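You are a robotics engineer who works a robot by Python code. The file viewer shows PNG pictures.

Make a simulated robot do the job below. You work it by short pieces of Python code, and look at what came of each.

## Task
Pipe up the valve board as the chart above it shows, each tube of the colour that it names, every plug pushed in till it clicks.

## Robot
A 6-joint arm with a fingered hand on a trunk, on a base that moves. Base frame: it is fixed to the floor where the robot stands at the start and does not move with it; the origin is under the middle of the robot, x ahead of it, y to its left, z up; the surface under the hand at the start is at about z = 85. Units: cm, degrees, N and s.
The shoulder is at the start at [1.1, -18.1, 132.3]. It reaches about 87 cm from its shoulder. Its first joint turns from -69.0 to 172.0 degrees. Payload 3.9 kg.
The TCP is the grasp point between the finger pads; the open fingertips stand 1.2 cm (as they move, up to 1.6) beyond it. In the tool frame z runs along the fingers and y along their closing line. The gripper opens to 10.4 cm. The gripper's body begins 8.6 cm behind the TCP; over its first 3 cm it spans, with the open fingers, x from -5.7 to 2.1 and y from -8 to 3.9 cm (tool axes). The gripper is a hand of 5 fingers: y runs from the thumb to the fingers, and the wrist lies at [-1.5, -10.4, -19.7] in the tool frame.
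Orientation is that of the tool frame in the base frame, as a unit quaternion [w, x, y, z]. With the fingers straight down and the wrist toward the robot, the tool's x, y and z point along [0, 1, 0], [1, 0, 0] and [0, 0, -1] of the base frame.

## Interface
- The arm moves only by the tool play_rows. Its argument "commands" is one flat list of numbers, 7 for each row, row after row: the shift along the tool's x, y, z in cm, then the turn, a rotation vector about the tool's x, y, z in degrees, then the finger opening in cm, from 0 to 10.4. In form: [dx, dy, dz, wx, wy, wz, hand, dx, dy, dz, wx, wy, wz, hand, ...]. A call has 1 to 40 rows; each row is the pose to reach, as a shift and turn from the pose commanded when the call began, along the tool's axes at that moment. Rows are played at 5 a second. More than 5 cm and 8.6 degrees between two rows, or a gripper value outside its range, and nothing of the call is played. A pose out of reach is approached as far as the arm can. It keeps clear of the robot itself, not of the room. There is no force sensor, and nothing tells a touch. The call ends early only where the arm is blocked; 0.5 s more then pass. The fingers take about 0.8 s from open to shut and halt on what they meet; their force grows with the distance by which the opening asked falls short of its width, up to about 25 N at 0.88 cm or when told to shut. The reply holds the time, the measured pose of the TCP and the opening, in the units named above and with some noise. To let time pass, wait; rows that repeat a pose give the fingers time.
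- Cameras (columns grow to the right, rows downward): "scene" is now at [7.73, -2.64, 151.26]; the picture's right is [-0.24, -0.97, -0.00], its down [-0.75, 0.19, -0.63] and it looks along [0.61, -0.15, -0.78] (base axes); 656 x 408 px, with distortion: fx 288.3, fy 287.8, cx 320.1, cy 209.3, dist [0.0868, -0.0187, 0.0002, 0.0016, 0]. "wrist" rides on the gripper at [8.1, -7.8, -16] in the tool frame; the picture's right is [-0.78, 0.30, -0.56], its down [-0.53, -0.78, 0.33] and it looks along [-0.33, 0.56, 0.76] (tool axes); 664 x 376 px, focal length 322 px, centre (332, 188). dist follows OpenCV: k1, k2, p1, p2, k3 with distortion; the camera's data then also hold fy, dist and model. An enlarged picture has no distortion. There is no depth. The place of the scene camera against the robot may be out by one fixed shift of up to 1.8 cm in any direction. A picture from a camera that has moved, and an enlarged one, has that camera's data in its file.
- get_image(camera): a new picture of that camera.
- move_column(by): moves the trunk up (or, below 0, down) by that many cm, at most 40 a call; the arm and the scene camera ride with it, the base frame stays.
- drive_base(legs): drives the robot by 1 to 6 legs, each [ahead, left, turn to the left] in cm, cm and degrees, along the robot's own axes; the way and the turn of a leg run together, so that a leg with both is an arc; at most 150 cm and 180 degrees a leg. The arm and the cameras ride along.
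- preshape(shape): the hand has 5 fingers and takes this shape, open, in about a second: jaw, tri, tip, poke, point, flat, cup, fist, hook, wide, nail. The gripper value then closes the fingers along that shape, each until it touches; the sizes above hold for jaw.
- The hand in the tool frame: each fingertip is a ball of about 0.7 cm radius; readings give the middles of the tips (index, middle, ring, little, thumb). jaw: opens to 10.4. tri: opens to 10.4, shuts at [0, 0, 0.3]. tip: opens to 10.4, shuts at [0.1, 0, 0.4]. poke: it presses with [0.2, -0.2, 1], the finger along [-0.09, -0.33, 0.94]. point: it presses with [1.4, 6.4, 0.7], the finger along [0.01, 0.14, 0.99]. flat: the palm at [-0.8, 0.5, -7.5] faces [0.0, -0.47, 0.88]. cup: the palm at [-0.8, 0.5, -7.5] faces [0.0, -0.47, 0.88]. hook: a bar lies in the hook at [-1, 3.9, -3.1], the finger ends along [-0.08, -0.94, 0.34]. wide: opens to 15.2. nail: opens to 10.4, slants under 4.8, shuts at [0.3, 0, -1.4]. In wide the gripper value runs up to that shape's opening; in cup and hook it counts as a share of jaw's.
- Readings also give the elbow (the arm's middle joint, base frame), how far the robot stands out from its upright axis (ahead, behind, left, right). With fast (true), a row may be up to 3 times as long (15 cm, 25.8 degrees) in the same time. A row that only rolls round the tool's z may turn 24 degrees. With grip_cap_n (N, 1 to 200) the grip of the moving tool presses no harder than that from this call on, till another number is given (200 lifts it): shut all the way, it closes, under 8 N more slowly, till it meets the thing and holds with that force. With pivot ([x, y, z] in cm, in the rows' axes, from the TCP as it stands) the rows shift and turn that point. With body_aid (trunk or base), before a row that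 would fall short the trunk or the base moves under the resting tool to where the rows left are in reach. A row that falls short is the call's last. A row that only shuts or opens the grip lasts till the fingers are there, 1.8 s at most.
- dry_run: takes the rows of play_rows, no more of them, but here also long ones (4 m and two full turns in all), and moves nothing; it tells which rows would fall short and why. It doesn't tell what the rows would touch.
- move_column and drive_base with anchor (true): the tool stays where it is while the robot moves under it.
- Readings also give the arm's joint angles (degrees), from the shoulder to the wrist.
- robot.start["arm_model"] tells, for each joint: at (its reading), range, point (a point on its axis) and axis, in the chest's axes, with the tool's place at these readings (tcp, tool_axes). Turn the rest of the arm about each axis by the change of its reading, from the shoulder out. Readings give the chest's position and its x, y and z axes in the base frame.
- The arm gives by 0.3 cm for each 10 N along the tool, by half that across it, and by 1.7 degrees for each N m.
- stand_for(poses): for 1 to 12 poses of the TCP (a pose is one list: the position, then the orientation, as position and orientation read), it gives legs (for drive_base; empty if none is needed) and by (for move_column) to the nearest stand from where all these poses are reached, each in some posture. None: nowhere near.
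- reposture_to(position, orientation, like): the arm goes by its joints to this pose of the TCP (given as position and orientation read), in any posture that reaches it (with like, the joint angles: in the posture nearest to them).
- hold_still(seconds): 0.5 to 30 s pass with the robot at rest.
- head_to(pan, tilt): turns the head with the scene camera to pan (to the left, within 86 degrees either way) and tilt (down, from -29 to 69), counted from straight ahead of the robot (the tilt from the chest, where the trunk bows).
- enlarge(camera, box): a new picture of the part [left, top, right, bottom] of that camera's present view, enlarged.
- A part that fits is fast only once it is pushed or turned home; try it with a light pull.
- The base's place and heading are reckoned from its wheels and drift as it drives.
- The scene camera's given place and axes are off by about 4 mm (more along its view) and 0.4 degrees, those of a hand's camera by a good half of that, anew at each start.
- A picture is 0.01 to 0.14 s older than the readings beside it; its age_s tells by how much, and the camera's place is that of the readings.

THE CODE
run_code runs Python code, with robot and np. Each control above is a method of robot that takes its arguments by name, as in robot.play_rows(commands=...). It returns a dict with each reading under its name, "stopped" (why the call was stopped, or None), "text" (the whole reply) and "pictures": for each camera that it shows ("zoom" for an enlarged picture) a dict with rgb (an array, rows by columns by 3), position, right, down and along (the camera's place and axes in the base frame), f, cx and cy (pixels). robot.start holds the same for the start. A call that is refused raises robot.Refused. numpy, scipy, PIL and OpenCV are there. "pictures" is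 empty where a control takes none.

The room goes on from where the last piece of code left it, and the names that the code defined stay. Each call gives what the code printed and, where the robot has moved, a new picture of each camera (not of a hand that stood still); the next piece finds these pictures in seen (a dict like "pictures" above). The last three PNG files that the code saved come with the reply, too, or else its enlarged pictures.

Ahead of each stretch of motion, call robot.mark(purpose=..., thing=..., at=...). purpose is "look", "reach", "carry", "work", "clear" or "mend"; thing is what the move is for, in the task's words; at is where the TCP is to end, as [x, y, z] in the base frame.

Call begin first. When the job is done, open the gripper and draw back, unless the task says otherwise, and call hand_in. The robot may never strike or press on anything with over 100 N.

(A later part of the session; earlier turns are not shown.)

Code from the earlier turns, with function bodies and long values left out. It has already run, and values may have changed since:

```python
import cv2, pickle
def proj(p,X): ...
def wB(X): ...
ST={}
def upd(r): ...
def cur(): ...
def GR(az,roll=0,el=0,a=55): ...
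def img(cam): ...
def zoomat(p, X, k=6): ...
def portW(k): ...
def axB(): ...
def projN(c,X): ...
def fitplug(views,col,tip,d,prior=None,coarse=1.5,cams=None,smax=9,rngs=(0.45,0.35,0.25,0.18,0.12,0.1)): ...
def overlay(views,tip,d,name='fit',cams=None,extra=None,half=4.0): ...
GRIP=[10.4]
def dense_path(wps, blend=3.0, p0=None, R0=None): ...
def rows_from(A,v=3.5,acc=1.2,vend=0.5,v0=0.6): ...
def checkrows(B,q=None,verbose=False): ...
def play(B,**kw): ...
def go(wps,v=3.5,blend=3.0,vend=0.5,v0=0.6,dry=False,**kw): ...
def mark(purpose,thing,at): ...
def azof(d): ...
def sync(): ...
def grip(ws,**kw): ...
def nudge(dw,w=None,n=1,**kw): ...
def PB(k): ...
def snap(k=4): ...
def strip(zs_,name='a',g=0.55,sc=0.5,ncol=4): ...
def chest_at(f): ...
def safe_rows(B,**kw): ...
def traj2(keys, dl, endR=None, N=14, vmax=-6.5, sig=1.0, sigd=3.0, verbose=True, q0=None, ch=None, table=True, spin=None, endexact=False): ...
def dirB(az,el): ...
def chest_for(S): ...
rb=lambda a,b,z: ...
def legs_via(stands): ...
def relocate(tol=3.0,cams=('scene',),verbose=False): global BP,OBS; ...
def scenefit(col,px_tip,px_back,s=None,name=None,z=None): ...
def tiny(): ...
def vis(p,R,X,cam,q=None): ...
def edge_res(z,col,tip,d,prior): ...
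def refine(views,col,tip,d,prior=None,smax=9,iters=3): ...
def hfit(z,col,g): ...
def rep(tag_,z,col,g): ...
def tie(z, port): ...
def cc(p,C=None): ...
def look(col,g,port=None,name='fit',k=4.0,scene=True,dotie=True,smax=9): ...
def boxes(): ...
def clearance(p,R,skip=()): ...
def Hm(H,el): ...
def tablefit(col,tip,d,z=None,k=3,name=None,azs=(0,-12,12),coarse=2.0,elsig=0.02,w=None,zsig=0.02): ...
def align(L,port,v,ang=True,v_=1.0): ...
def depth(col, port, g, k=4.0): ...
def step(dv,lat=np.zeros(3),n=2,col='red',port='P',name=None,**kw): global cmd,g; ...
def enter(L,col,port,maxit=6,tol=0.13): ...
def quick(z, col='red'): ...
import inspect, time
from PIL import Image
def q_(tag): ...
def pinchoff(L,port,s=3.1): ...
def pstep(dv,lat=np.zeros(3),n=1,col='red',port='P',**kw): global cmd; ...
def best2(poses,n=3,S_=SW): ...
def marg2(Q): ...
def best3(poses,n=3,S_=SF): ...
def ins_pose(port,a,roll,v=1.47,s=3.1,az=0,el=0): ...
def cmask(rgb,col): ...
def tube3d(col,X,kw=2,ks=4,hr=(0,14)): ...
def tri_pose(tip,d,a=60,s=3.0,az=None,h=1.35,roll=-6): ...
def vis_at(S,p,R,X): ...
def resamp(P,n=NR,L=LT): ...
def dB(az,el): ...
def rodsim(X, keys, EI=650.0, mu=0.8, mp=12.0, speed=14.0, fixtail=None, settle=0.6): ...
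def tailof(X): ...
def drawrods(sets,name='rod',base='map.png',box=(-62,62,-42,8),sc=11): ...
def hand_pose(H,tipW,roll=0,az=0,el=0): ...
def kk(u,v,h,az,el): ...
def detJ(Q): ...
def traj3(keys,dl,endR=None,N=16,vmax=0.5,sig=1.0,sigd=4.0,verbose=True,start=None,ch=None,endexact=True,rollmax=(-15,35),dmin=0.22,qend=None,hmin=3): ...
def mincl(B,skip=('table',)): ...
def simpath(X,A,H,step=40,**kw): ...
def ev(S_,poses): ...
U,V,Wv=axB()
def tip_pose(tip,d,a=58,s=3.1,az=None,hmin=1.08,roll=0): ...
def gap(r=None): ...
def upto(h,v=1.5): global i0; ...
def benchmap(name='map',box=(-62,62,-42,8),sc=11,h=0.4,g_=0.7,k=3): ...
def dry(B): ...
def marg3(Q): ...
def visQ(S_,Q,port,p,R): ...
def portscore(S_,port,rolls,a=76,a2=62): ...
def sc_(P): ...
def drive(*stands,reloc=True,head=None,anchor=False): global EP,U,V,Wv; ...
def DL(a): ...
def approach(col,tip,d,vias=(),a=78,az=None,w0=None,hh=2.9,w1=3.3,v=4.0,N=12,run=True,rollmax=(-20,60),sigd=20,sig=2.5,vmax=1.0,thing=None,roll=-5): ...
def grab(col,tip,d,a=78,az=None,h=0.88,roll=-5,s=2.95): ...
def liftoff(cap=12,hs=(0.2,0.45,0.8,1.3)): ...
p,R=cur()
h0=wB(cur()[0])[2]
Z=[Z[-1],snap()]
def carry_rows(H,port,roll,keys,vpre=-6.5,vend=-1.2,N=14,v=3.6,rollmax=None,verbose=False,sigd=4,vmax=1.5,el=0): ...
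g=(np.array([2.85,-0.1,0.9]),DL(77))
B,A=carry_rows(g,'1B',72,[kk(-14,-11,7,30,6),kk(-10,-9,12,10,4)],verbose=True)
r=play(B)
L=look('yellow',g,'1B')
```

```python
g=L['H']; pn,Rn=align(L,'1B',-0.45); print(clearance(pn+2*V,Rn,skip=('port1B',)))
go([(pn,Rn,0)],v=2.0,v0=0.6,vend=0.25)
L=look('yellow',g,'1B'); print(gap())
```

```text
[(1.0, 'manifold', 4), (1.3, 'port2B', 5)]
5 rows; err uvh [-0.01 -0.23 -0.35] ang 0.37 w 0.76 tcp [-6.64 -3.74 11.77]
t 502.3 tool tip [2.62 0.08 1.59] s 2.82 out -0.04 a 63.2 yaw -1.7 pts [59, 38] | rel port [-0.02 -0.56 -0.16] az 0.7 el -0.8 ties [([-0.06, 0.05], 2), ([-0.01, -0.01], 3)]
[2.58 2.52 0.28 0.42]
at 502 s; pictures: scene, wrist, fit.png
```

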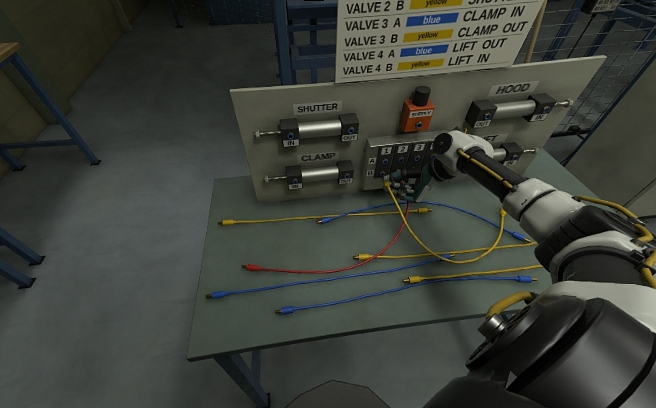

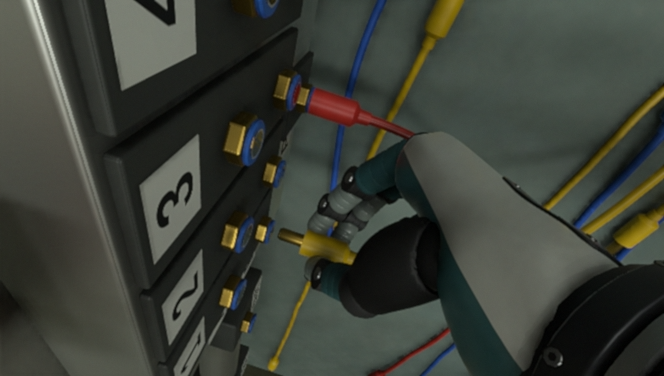

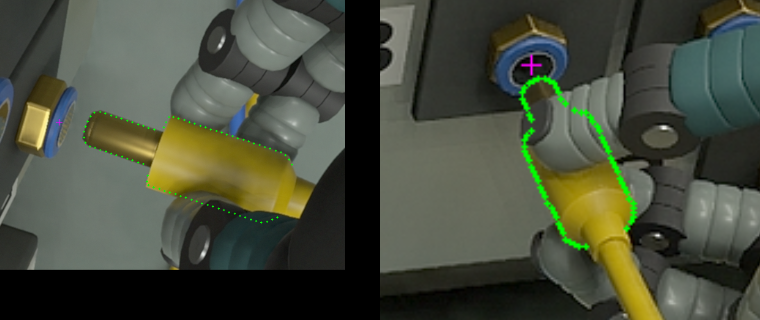

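```python
g=L['H']; rel=L['rel']
mark('work','yellow tube plug into port 1B',cur()[0]+2.0*V)
nudge(-rel[0]*U-rel[2]*Wv*0.8+(-0.27-rel[1])*V,n=1)
L=look('yellow',g,'1B'); print(gap())
```

```text
t 502.9 tool tip [2.61 0.16 1.53] s 2.78 out -0.2 a 60.8 yaw -1.7 pts [60, 31] | rel port [-0.08 -0.24 -0.06] az 3.0 el -1.6 ties [([-0.15, 0.19], 1), ([-0.02, -0.05], 3)]
[2.42 2.36 0.33 0.42]
at 504 s; pictures: scene, wrist, fit.png
```

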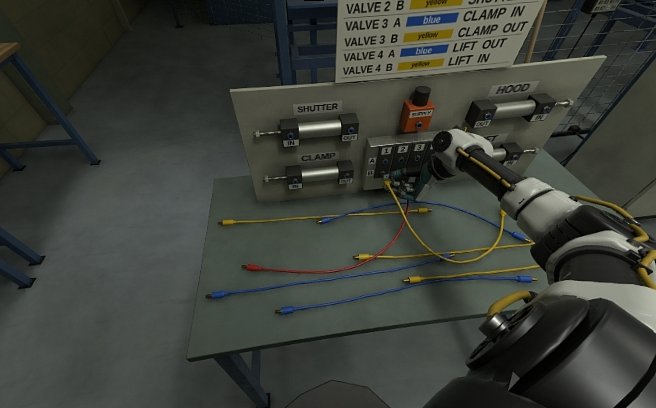

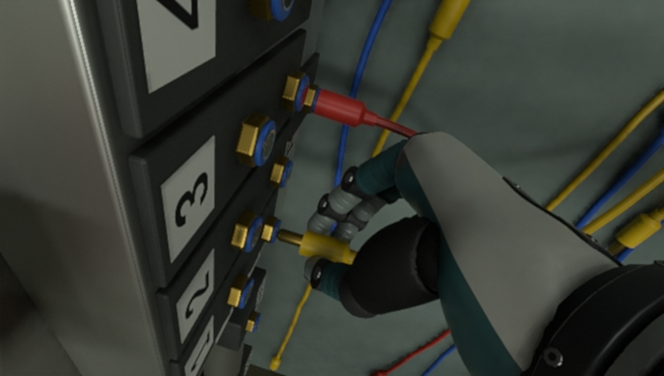

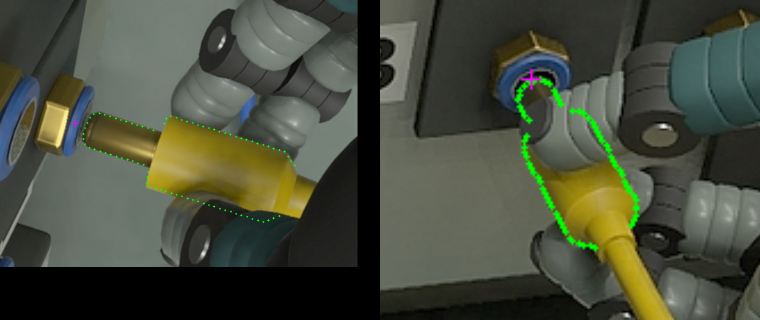

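```python
def ringview(L,port,name='a',half=2.0,sz=480):
    ims=[]
    for z in L['views']:
        c=cc(z); X=portW(port); px=proj(c,X-0.3*V); f=c['f']/((X-c['position'])@c['along']); k=sz/(2*half*f)
        M=np.array([[k,0,sz/2-k*px[0]],[0,k,sz/2-k*px[1]]]); im=cv2.warpAffine((255*(z['rgb']/255.)**0.6).astype(np.uint8),M,(sz,sz),flags=cv2.INTER_CUBIC)
        th=np.linspace(0,2*np.pi,36,endpoint=False)
        for r_,v_,col_ in ((0.85,-0.05,(0,255,0)),(0.45,-0.1,(255,0,255))):
            P=projN(c,X+v_*V+r_*(np.cos(th)[:,None]*U+np.sin(th)[:,None]*Wv))@M[:,:2].T+M[:,2]
            for q in P: cv2.circle(im,(int(round(q[0])),int(round(q[1]))),1,col_,-1)
        P=projN(c,np.array([L['tip']+0.6*L['d'],L['tip']-1.5*L['d']]))@M[:,:2].T+M[:,2]; cv2.line(im,tuple(P[0].astype(int)),tuple(P[1].astype(int)),(0,255,255),1); ims.append(im)
    Image.fromarray(np.hstack(ims)).save(name+'.png')
ringview(L,'1B')
```

```text
at 504 s; pictures: a.png
```

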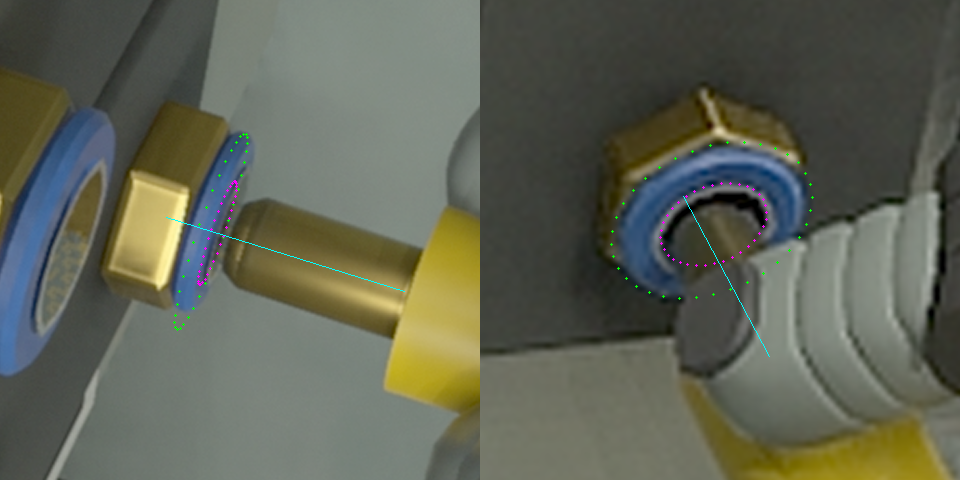

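```python
g=L['H']; p,R=cur()
d1=0.07*U+0.25*V; d2=d1+0.4*V; d3=d2+0.35*V-0.05*U
r=upd(robot.play_rows(commands=[float(x) for d in (d1,d2,d3) for x in [*(R.T@d),0,0,0,0]])); print(gap())
p0_,R0_=cur(); cmd=0; Z=[]
pstep(0,col='yellow',port='1B'); L=look('yellow',g,'1B',dotie=False); print(pinchoff(L,'1B',2.9))
```

```text
[2.21 2.21 0.21 0.44]
t 508.2 depth v 0.02 hand moved 0.24 give -0.24 lat [-0.11 -0.05] turn [-0.1 -0.  -0. ] az 5.6 el 5.2 tool tip [ 2.27 -0.23  1.49]
t 508.2 tool tip [ 2.04 -0.33  1.89] s 2.5 out -0.21 a 46.8 yaw -8.9 pts [64, 31] | rel port [-0.45 -0.02 -0.06] az 18.5 el 1.1 ties []
[ 0.47 -0.12]
at 508 s; pictures: scene, wrist, fit.png
```

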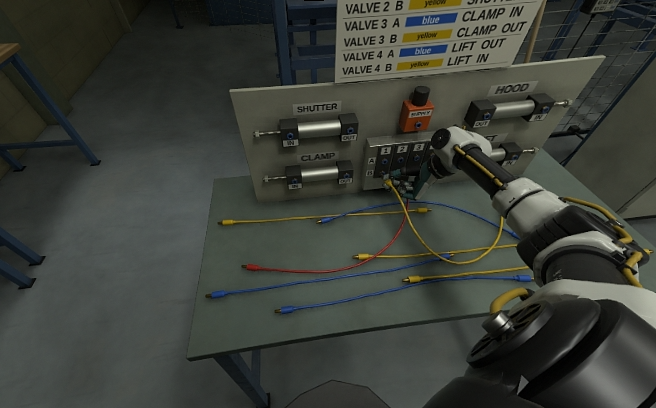

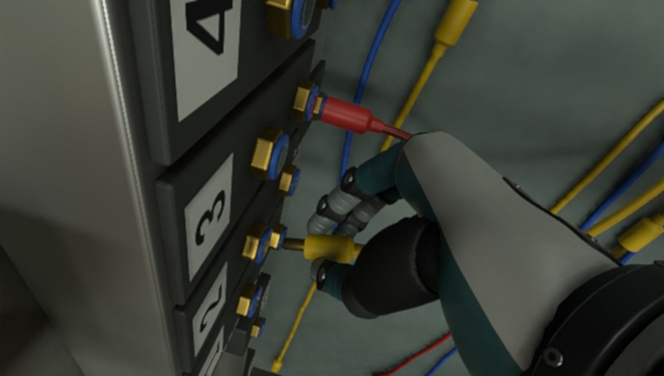

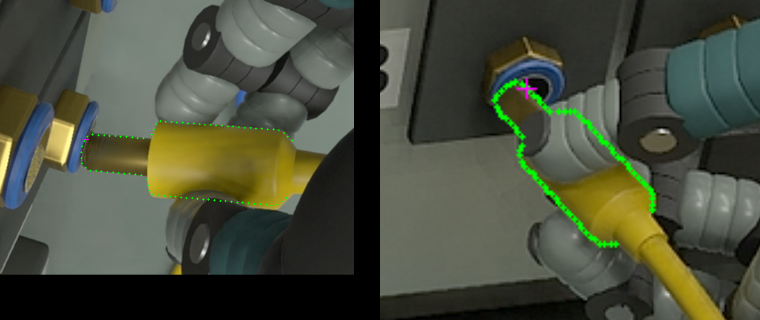

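```python
def enter2(L,col,port,maxit=5,tol=0.14,vin=0.55):
    for it in range(maxit):
        rel=L['rel']; lat=np.hypot(rel[0],rel[2]); c_=-rel[0]*U-rel[2]*Wv; ang=np.degrees(np.arccos(np.clip(L['d']@V,-1,1))); p,R=cur()
        if len(L['good'])<2 or min(L['good'])<8: print('poor fit'); return L,False
        if rel[1]>0.2 and lat<0.25: return L,True
        if rel[1]>-0.13 and lat>0.2:
            pn,Rn=align(L,port,-0.4,ang=ang>5); go([(p-0.4*V,R,0),(pn,Rn,0)],v=2.0,v0=0.6,vend=0.4,blend=0.2)
        elif ang>7: pn,Rn=align(L,port,-0.4); go([(pn,Rn,0)],v=2.0,v0=0.6,vend=0.3)
        elif lat<0.3 and rel[1]>-0.75:
            d1=c_+(-0.17-rel[1])*V if rel[1]<-0.17 else c_; ds=[d1,c_+(0.15-rel[1])*V,c_+(vin-rel[1])*V]
            upd(robot.play_rows(commands=[float(x) for d in ds for x in [*(R.T@d),0,0,0,0]]))
        else: nudge(c_*0.9+(-0.35-rel[1])*V,n=1 if lat<0.6 else 2)
        t0=time.time(); L=look(col,L['H'],port,name=None,dotie=True); print('   ',gap(),'compute',round(time.time()-t0,1))
    return L,(L['rel'][1]>0.2 and np.hypot(L['rel'][0],L['rel'][2])<0.25)
r=grip([0],grip_cap_n=8)
L=look('yellow',L['H'],'1B',name=None,dotie=False)
L,ok=enter2(L,'yellow','1B',maxit=3); print(ok); overlay(L['views'],L['tip'],L['d'],'fit',extra=[portW('1B')],half=3.6)
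```

```text
t 508.8 tool tip [ 2.   -0.33  1.86] s 2.46 out -0.18 a 47.7 yaw -8.8 pts [69, 28] | rel port [-0.46 -0.03 -0.05] az 17.6 el 1.2 ties []
6 rows; err uvh [-0.1   0.19  0.18] ang 0.18 w 0.61 tcp [-6.98 -2.96 12.18]
t 510.5 tool tip [ 2.03 -0.28  1.96] s 2.53 out -0.19 a 45.9 yaw -9.0 pts [57, 24] | rel port [-0.17 -0.14  0.31] az 1.9 el -0.3 ties [([0.02, 0.1], 2), ([-0.0, -0.01], 2)]
    [2.22 2.34 0.35 0.45] compute 7.8
t 513.0 tool tip [ 2.17 -0.54  1.67] s 2.49 out -0.4 a 48.3 yaw -10.7 pts [64, 17] | rel port [ 0.04 -0.26  0.24] az 0.0 el 2.0 ties [([-0.01, 0.1], 2), ([-0.01, -0.01], 2)]
    [2.31 2.29 0.42 0.42] compute 5.8
t 515.7 tool tip [ 1.94 -0.46  1.92] s 2.48 out -0.1 a 47.3 yaw -10.8 pts [54, 25] | rel port [-0.12  0.36 -0.11] az 1.2 el 1.8 ties [([-0.04, 0.03], 2), ([-0.0, -0.01], 2)]
    [2.31 2.29 0.42 0.42] compute 5.3
True
at 516 s; pictures: scene, wrist, fit.png
```

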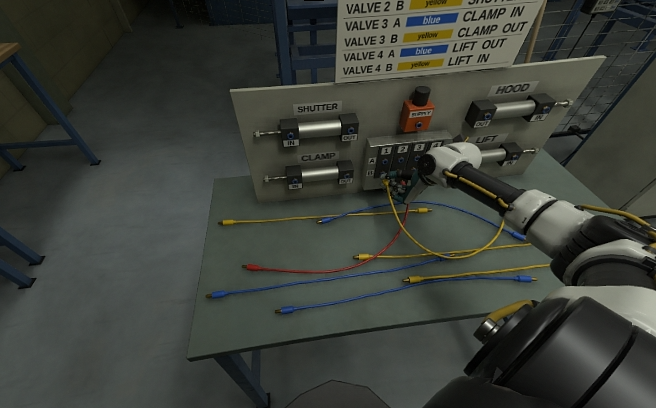

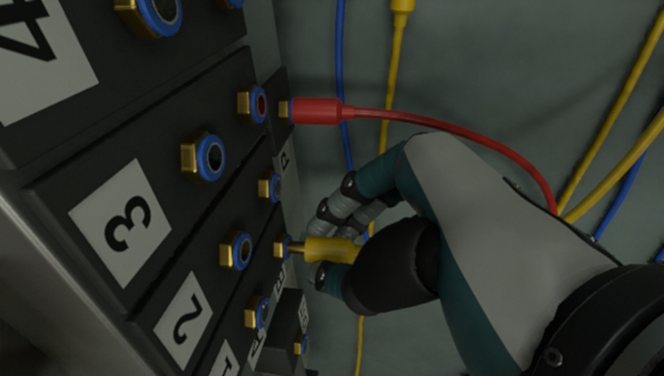

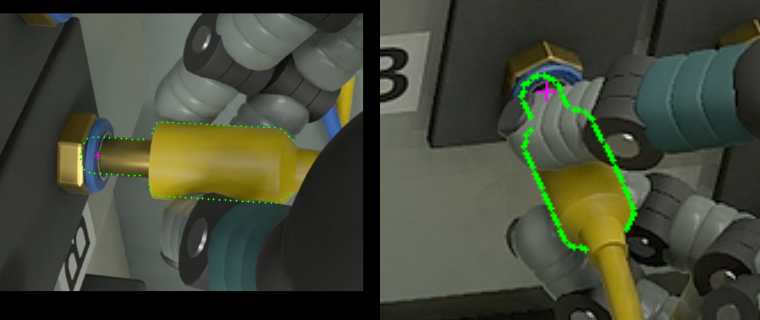

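```python
g=L['H']; p0_,R0_=cur(); cmd=0; Z=[]
o=pinchoff(L,'1B',2.5); print(o)
pstep(0.7,lat=-0.6*(o[0]*U+o[1]*Wv),n=2,col='yellow',port='1B',grip_cap_n=12); print(gap())
strip(Z,sc=0.9)
```

```text
[-0.06 -0.19]
t 516.5 depth v 0.9 hand moved 0.6 give 0.1 lat [ 0.03 -0.04] turn [ 0.1  0.2 -0. ] az 2.0 el 2.6 tool tip [ 1.94 -0.6   1.8 ]
[2.22 2.09 0.42 0.42]
at 516 s; pictures: scene, wrist, a.png
```

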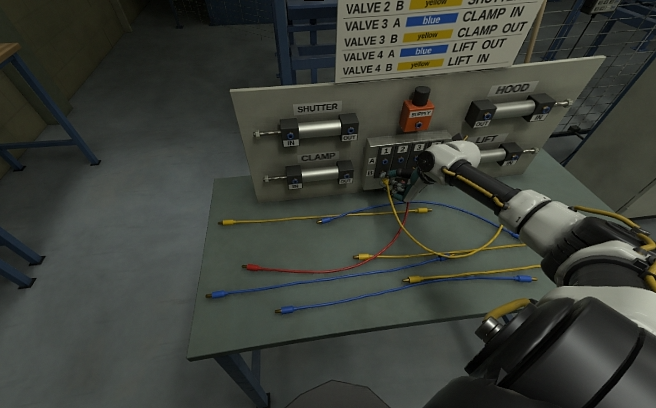

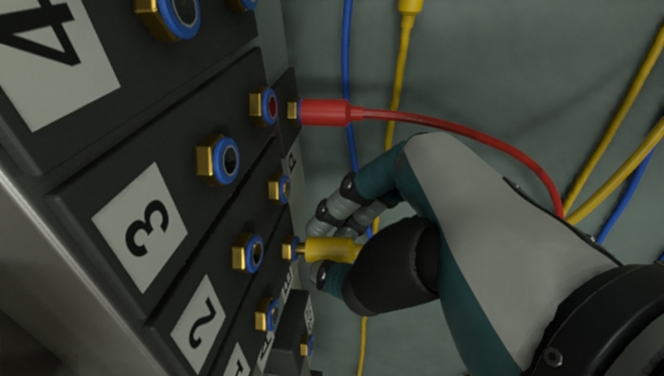

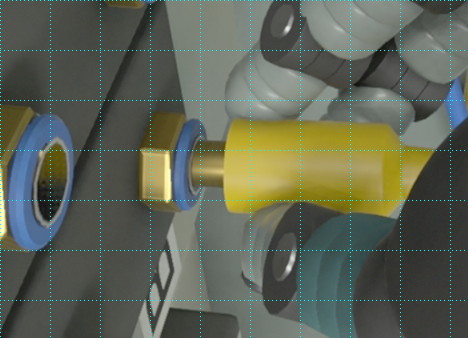

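```python
def repinch(col,port,roll,v0,a=68,s=3.15,wopen=2.6,out=-0.05):
    R2=GR(0,roll,0,a); dl=DL(a); n_=np.cross(dl,[0,1,0]); tl=np.array([0,-0.08,0.36])+s*dl+out*n_; p2=portW(port)+v0*V-R2@tl
    cl=clearance(p2+(1.65-v0)*V,R2,skip=('port'+port,)); print(cl); assert cl[0][0]>0.3
    grip([wopen]); go([(p2,R2,wopen)],v=2.5,v0=1.0,vend=0.4)
    return tl,dl
g=repinch('yellow','1B',70,0.88)
L=look('yellow',g,'1B',dotie=False); print(pinchoff(L,'1B',3.1))
```

```text
[(1.1, 'manifold', 4), (1.2, 'port2B', 5)]
6 rows; err uvh [-0.06  0.04  0.02] ang 0.12 w 2.66 tcp [-6.65 -2.37 11.95]
t 519.6 tool tip [2.84 0.02 1.41] s 2.96 out 0.03 a 69.5 yaw -1.4 pts [38, 31] | rel port [-0.06  0.79 -0.05] az -0.9 el 2.0 ties []
[-0.11 -0.16]
at 520 s; pictures: scene, wrist, fit.png
```

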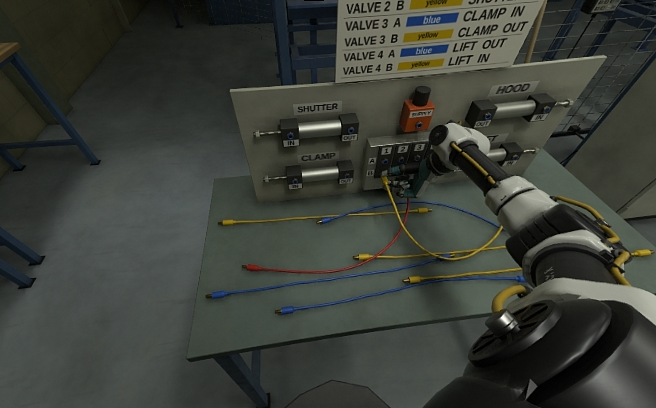

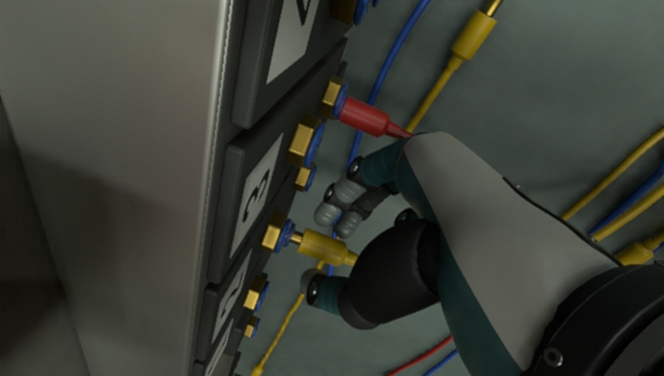

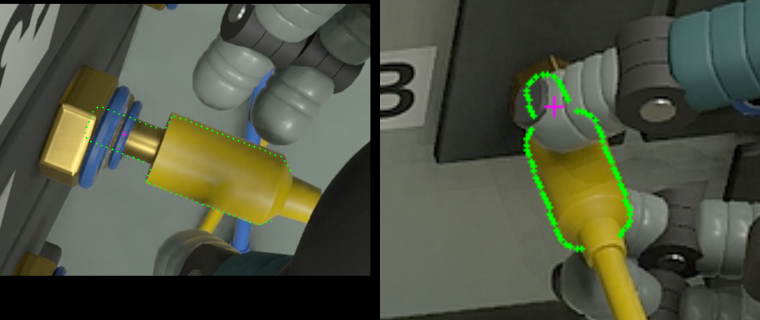

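```python
g=L['H']; p,R=cur()
nudge(-0.15*V+0.08*R[:,2],w=2.0)
r=grip([0],grip_cap_n=12); print(gap())
p0_,R0_=cur(); cmd=0; Z=[]
pstep(1.3,n=4,col='yellow',port='1B',grip_cap_n=25); print(gap())
strip(Z,sc=0.9)
```

```text
[2.56 2.67 0.23 0.26]
t 522.3 depth v 1.23 hand moved 0.6 give 0.7 lat [0.09 0.14] turn [-0.2  0.5  0.2] az -0.6 el 0.8 tool tip [2.78 0.01 1.45]
[2.31 2.46 0.09 0.23]
at 522 s; pictures: scene, wrist, a.png
```

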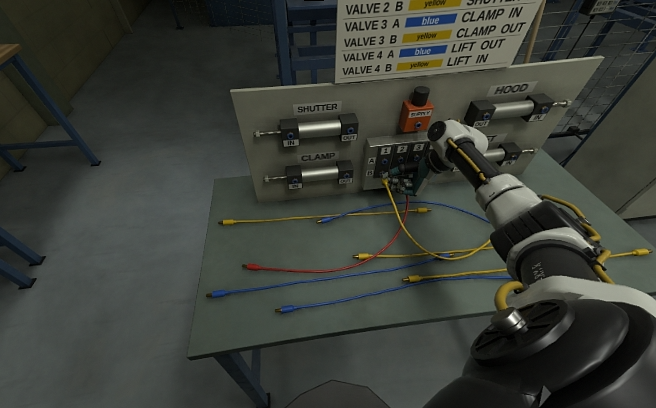

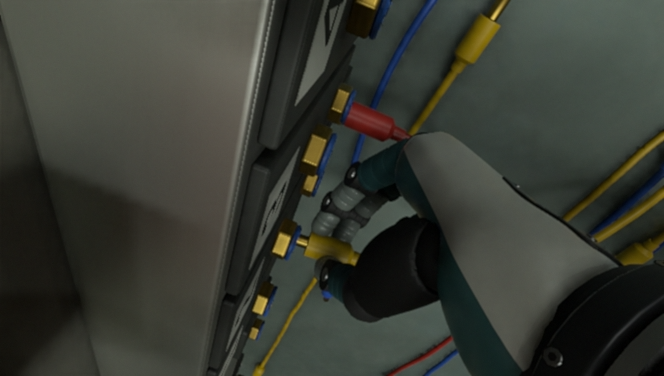

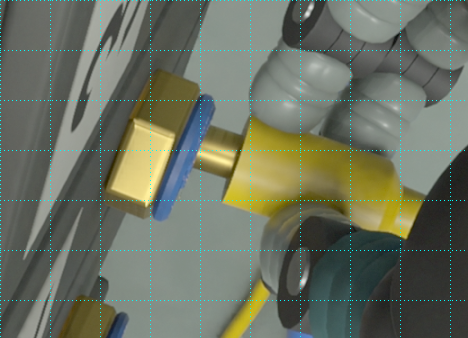

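```python
pstep(0.3,n=1,col='yellow',port='1B'); print(gap())
strip(Z,sc=0.9)
```

```text
t 523.1 depth v 1.11 hand moved 0.91 give 0.69 lat [ 0.17 -0.02] turn [-0.2  0.5  0.3] az 6.0 el 0.5 tool tip [ 2.38 -0.2   1.28]
[2.24 2.52 0.09 0.26]
at 523 s; pictures: scene, wrist, a.png
```

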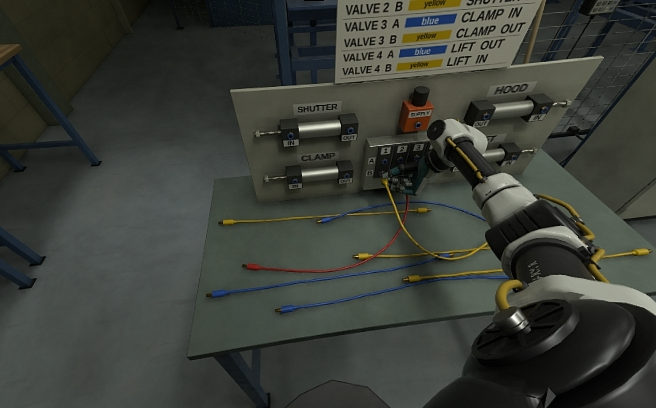

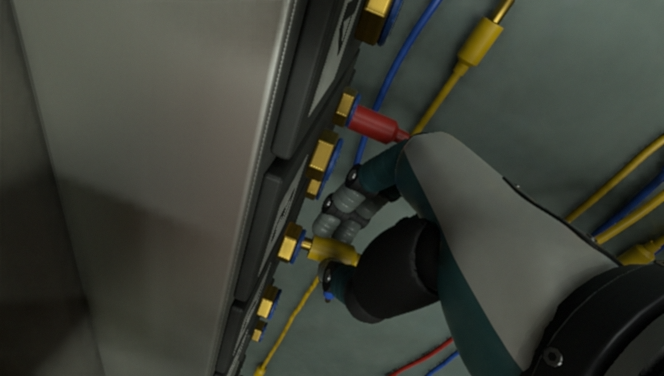

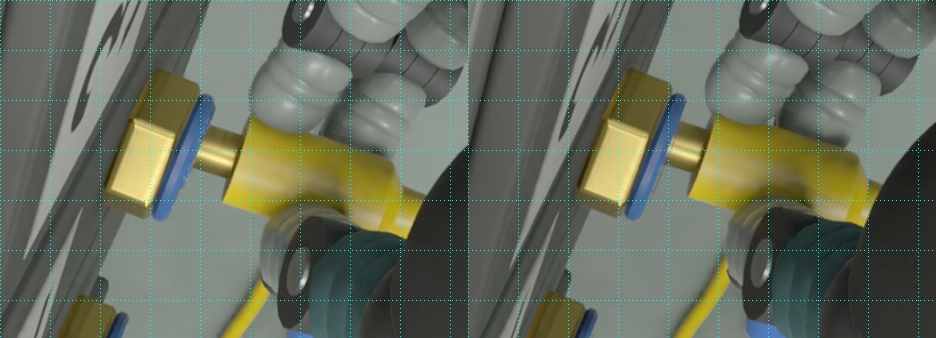

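```python
s=img('scene'); zs=zoomat(s,portW('1B')-1.5*V,6); w=sync(); pl,Rl=cur()
nudge(-0.65*V,n=1); r=grip([2.5]); print(gap())
s2=img('scene'); zs2=zoomat(s2,portW('1B')-1.5*V,6)
Image.fromarray(np.hstack([cv2.resize((255*(z['rgb'][110:320,240:440]/255.)**0.6).astype(np.uint8),None,fx=2.5,fy=2.5,interpolation=cv2.INTER_CUBIC) for z in (zs,zs2)])).save('a.png')
L=look('yellow',g,'1B',dotie=False); print(pinchoff(L,'1B',3.1))
```

```text
[3.84 3.83 0.25 0.38]
t 525.3 tool tip [ 2.13 -0.11  0.87] s 2.11 out -0.22 a 69.7 yaw -2.2 pts [36, 23] | rel port [-0.01  0.77  0.06] az -0.8 el 2.7 ties []
[-0.05 -0.08]
at 525 s; pictures: scene, wrist, a.png, fit.png
```

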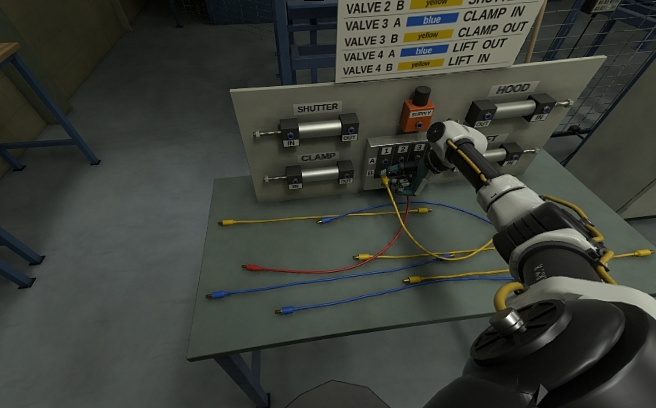

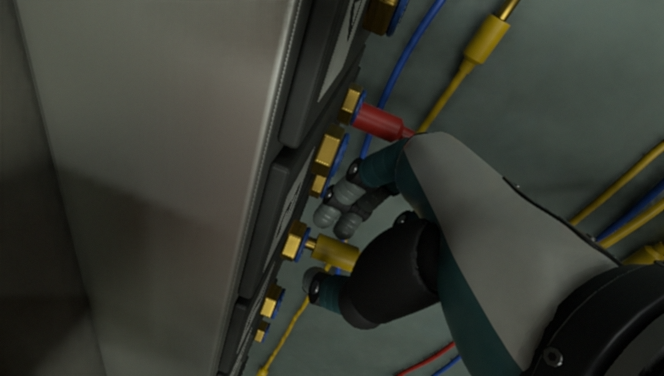

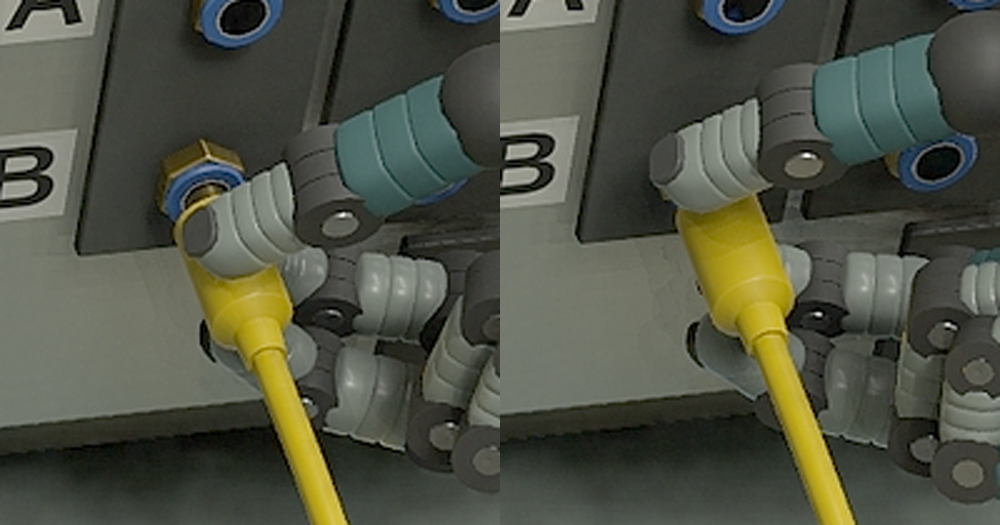

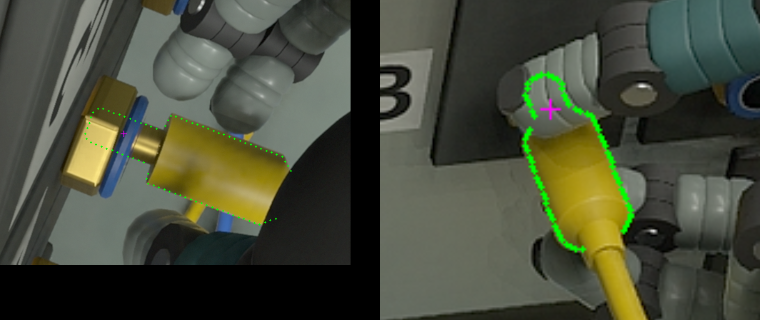

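```python
def shift(a,b,box,m=14):
    x0,y0,x1,y1=box; A_=cv2.resize(a['rgb'][y0:y1,x0:x1],None,fx=4,fy=4,interpolation=cv2.INTER_CUBIC); B_=cv2.resize(b['rgb'][y0-m:y1+m,x0-m:x1+m],None,fx=4,fy=4,interpolation=cv2.INTER_CUBIC)
    r_=cv2.matchTemplate(B_,A_,cv2.TM_CCOEFF_NORMED); j=np.unravel_index(r_.argmax(),r_.shape); return np.array([j[1],j[0]])/4-m,round(float(r_.max()),2)
print('bg',shift(zs2,zs,(215,150,275,215)),'rear',shift(zs2,zs,(328,226,356,256)))
c=cc(zs2); X=portW('1B')-3*V; print('px per cm: V',proj(c,X+V)-proj(c,X),'U',proj(c,X+U)-proj(c,X),'W',proj(c,X+Wv)-proj(c,X))
zw=zoomat(w,portW('1B')-1.2*V,4); strip([Z[0],Z[1],L['views'][0]],sc=0.8,ncol=3)
```

```text
bg (array([-0.5 ,  5.25]), 0.99) rear (array([-0.5,  6. ]), 0.95)
px per cm: V [ -6.15 -14.15] U [20.54 -2.17] W [  3.45 -15.83]
at 525 s; pictures: a.png
```

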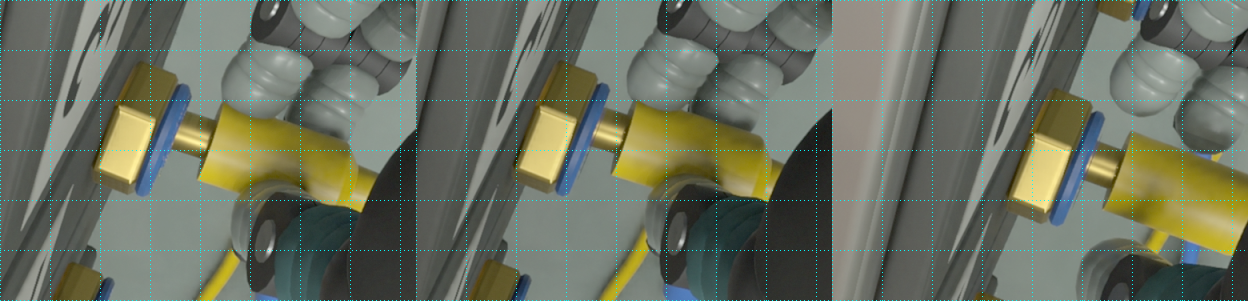

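```python
def repose(port,roll,v0,a=65,s=3.15,w=2.4,out=-0.05):
    R2=GR(0,roll,0,a); dl=DL(a); n_=np.cross(dl,[0,1,0]); tl=np.array([0,-0.05,0.36])+s*dl+out*n_; p2=portW(port)+v0*V-R2@tl
    cl=clearance(p2+(1.65-v0)*V,R2,skip=('port'+port,)); assert cl[0][0]>0.3,cl
    go([(p2,R2,w)],v=2.5,v0=1.0,vend=0.4); return tl,dl
g=repose('1B',70,0.78,a=63,w=2.5)
r=grip([0],grip_cap_n=14); print(gap())
def dep(col,port):
    w=sync(); p,R=cur(); X=portW(port); z=zoomat(w,X-1.2*V,4); t=tie(z,port); v0=(p+R@g[0]-X)@V
    pr=lambda t,d:[((t-X)@U)/0.05,(t-X)[2]/0.05,(d@U)/0.05,d[2]/0.05]
    t_,d_,_=fitplug([z],col,X+np.clip(v0,0.5,1.4)*V,V,prior=pr,coarse=0.7); t_,d_,info=refine([z],col,t_,d_,pr,iters=2); Z.append(z)
    print('t',ST['clock'],'depth',round((t_-X)@V,2),'az',round(azof(d_),1),'el',round(np.degrees(np.arcsin(d_[2])),1),'tool tip',R.T@(t_-p),'tie',t,'tcp',wB(p)-PB(port),gap()); return (t_-X)@V
def rowsW(ds,w=0,**kw):
    p,R=cur(); r=upd(robot.play_rows(commands=[float(x) for d in ds for x in [*(R.T@(d[0]*U+d[1]*V+d[2]*Wv)),0,0,0,w]],**kw)); GRIP[0]=w; return r
Z=[]; dep('yellow','1B')
rowsW([(0,0.15,0.12),(0,0.35,0.25)]); dep('yellow','1B')
strip(Z,sc=0.8,ncol=3)
```

```text
3 rows; err uvh [ 0.11 -0.12 -0.13] ang 0.24 w 2.51 tcp [-6.5  -2.65 11.82]
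[2.4  2.47 0.32 0.4 ]
t 527.6 depth 1.1 az 3.1 el -1.4 tool tip [ 3.12 -0.03  1.96] tie (array([0.05, 0.12]), 1) tcp [ 0.33 -2.58  0.12] [2.4  2.47 0.32 0.4 ]
t 528.5 depth 0.88 az 0.4 el -0.5 tool tip [2.79 0.04 1.71] tie (array([-0.06,  0.16]), 1) tcp [ 0.25 -2.38  0.14] [2.31 2.47 0.32 0.39]
at 529 s; pictures: scene, wrist, a.png
```

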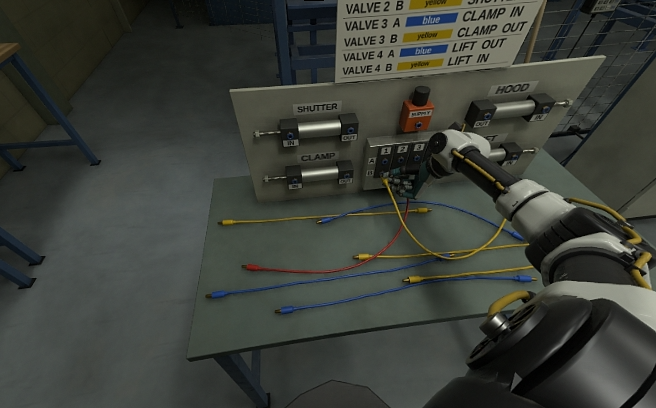

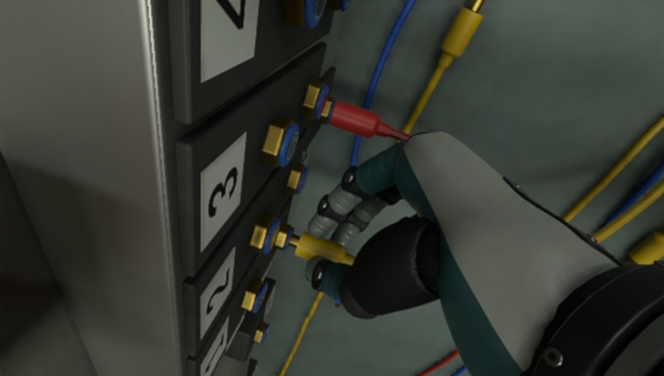

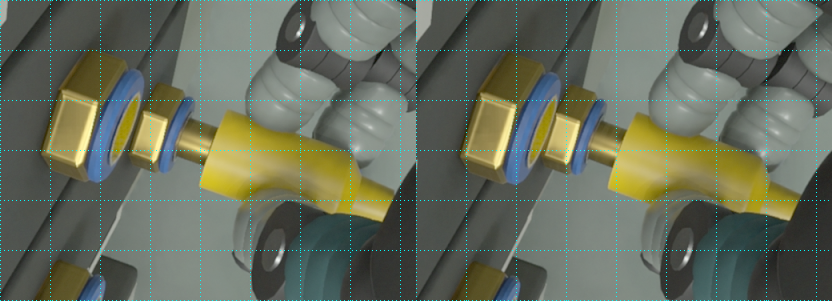

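```python
th=np.radians([90,150,210,270,330,30,90]); ds=[(0.2*np.cos(t),0.05+0.04*i,0.2*np.sin(t)) for i,t in enumerate(th)]+[(0,0.35,0)]
rowsW(ds); dep('yellow','1B')
strip(Z[-2:],sc=1.0,ncol=3)
```

```text
t 530.6 depth 0.95 az 2.8 el -0.9 tool tip [2.49 0.01 1.93] tie (array([-0.09,  0.03]), 1) tcp [ 0.56 -2.14  0.24] [2.33 2.5  0.26 0.36]
at 531 s; pictures: scene, wrist, a.png
```

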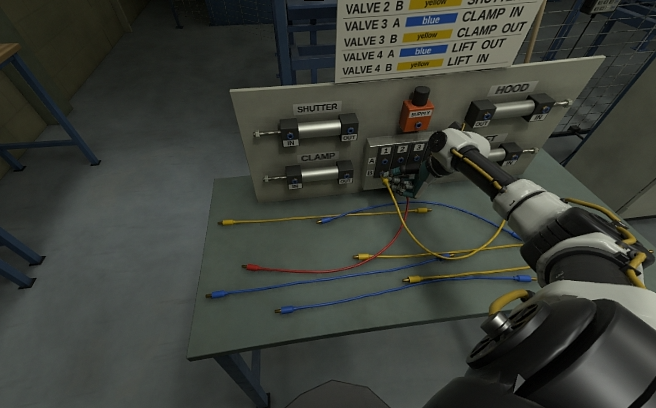

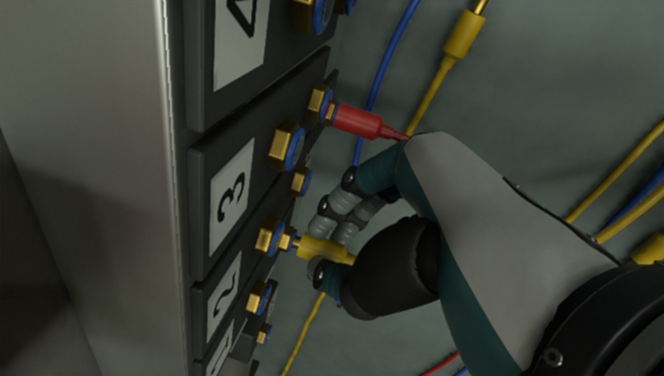

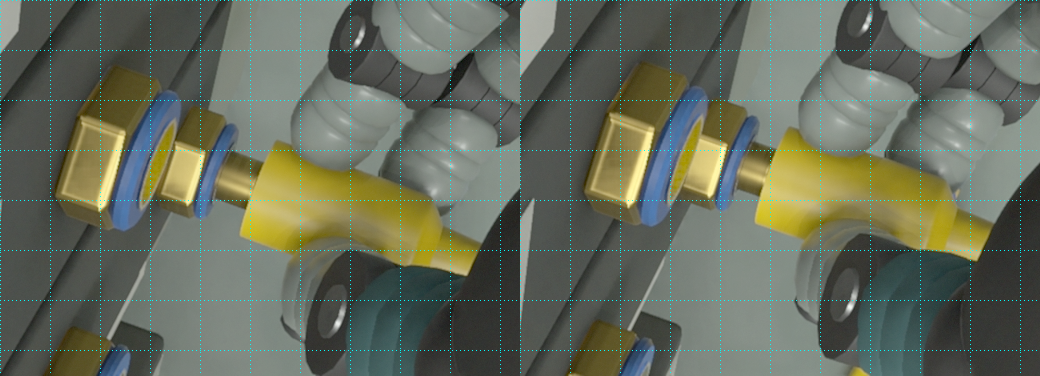

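```python
rowsW([(-0.2,0.1,-0.03),(-0.35,0.3,-0.05),(-0.4,0.5,-0.05)],grip_cap_n=25); dep('yellow','1B')
strip(Z[-2:],sc=1.0,ncol=3)
```

```text
t 531.8 depth 1.3 az 0.5 el -0.7 tool tip [ 2.47 -0.05  1.86] tie (array([ 0.03, -0.02]), 1) tcp [ 0.47 -1.75  0.2 ] [2.14 2.35 0.22 0.32]
at 532 s; pictures: scene, wrist, a.png
```

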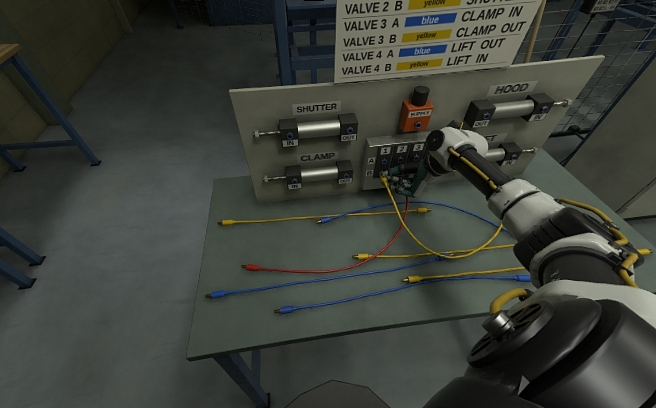

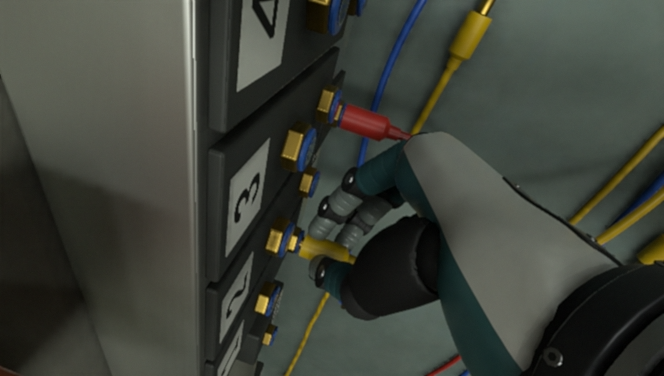

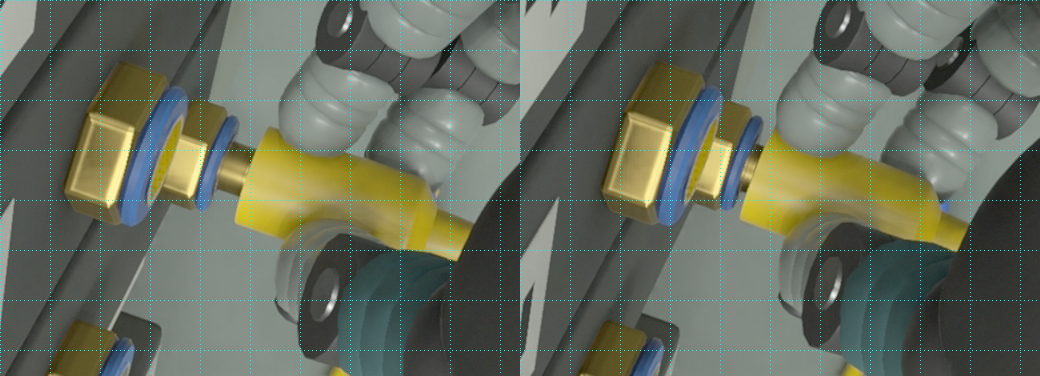

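```python
rowsW([(-0.1,0.2,-0.03),(-0.15,0.4,-0.05)]); dep('yellow','1B')
strip(Z[-2:],sc=1.0,ncol=3)
```

```text
t 532.7 depth 1.82 az -0.6 el -0.8 tool tip [2.87 0.04 2.  ] tie None tcp [ 0.44 -1.65  0.22] [2.11 2.38 0.22 0.32]
at 533 s; pictures: scene, wrist, a.png
```

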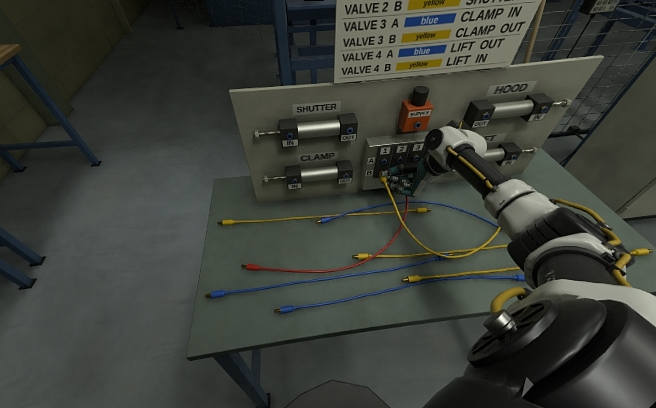

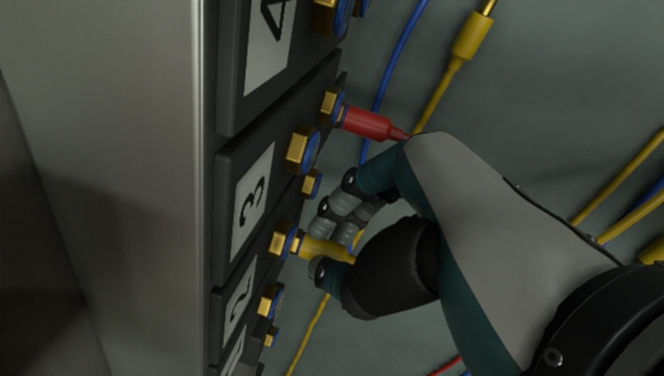

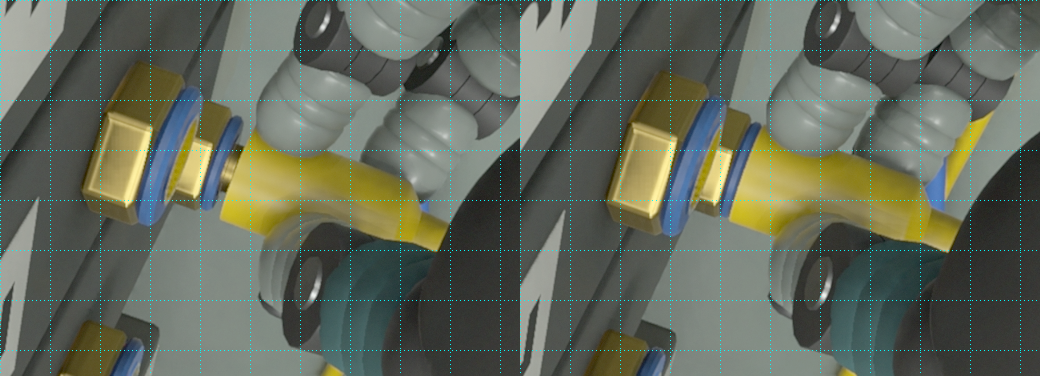

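```python
rowsW([(0.2,-0.5,0),(0.35,-0.95,0),(0.4,-1.25,0)],grip_cap_n=20); dep('yellow','1B')
strip(Z[-2:],sc=1.0,ncol=3)
```

```text
t 533.7 depth 2.07 az 2.5 el -2.4 tool tip [3.13 0.04 2.07] tie (array([-0.16,  0.01]), 1) tcp [ 0.35 -1.66  0.2 ] [2.19 2.43 0.17 0.44]
at 534 s; pictures: scene, wrist, a.png
```

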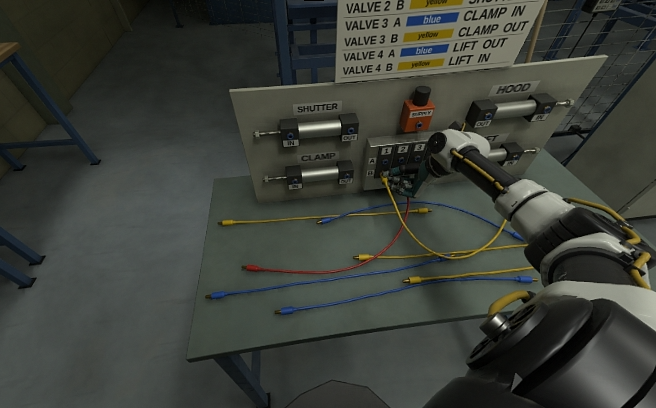

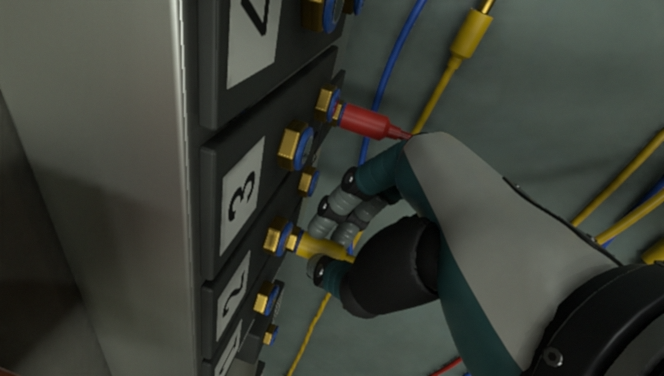

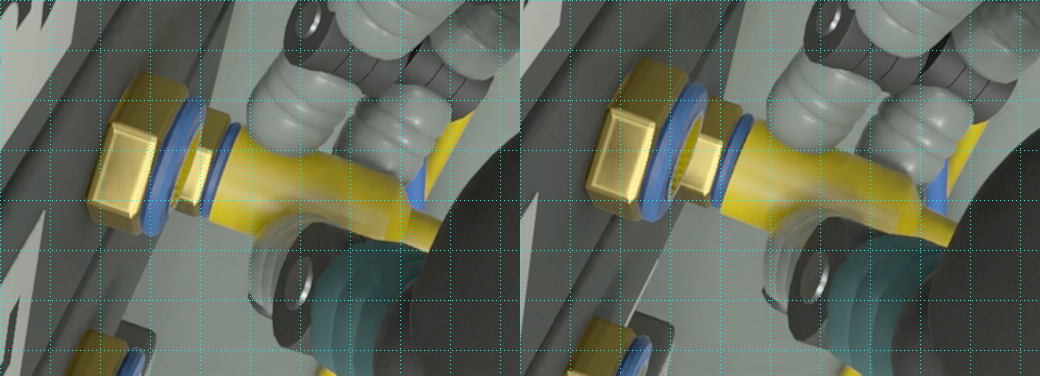

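```python
def flex(port):
    s=img('scene'); z=zoomat(s,portW(port)-1.5*V,6); return z
z3=flex('1B'); print('bg',shift(zs2,z3,(215,150,275,215)))
tiny()
```

```text
bg (array([0. , 0.5]), 0.99)
at 534 s; pictures: none, as the robot has not moved
```

```python
rowsW([(0.05,-0.4,0)]); z3=flex('1B'); print('bg',shift(zs2,z3,(215,150,275,215)))
w=sync(); Z.append(zoomat(w,portW('1B')-1.2*V,4)); print(wB(cur()[0])-PB('1B'),gap())
strip(Z[-2:],sc=1.0,ncol=3)
```

```text
bg (array([-0.25,  0.25]), 0.99)
[ 0.37 -2.09  0.3 ] [2.09 2.33 0.19 0.44]
at 535 s; pictures: scene, wrist, a.png
```

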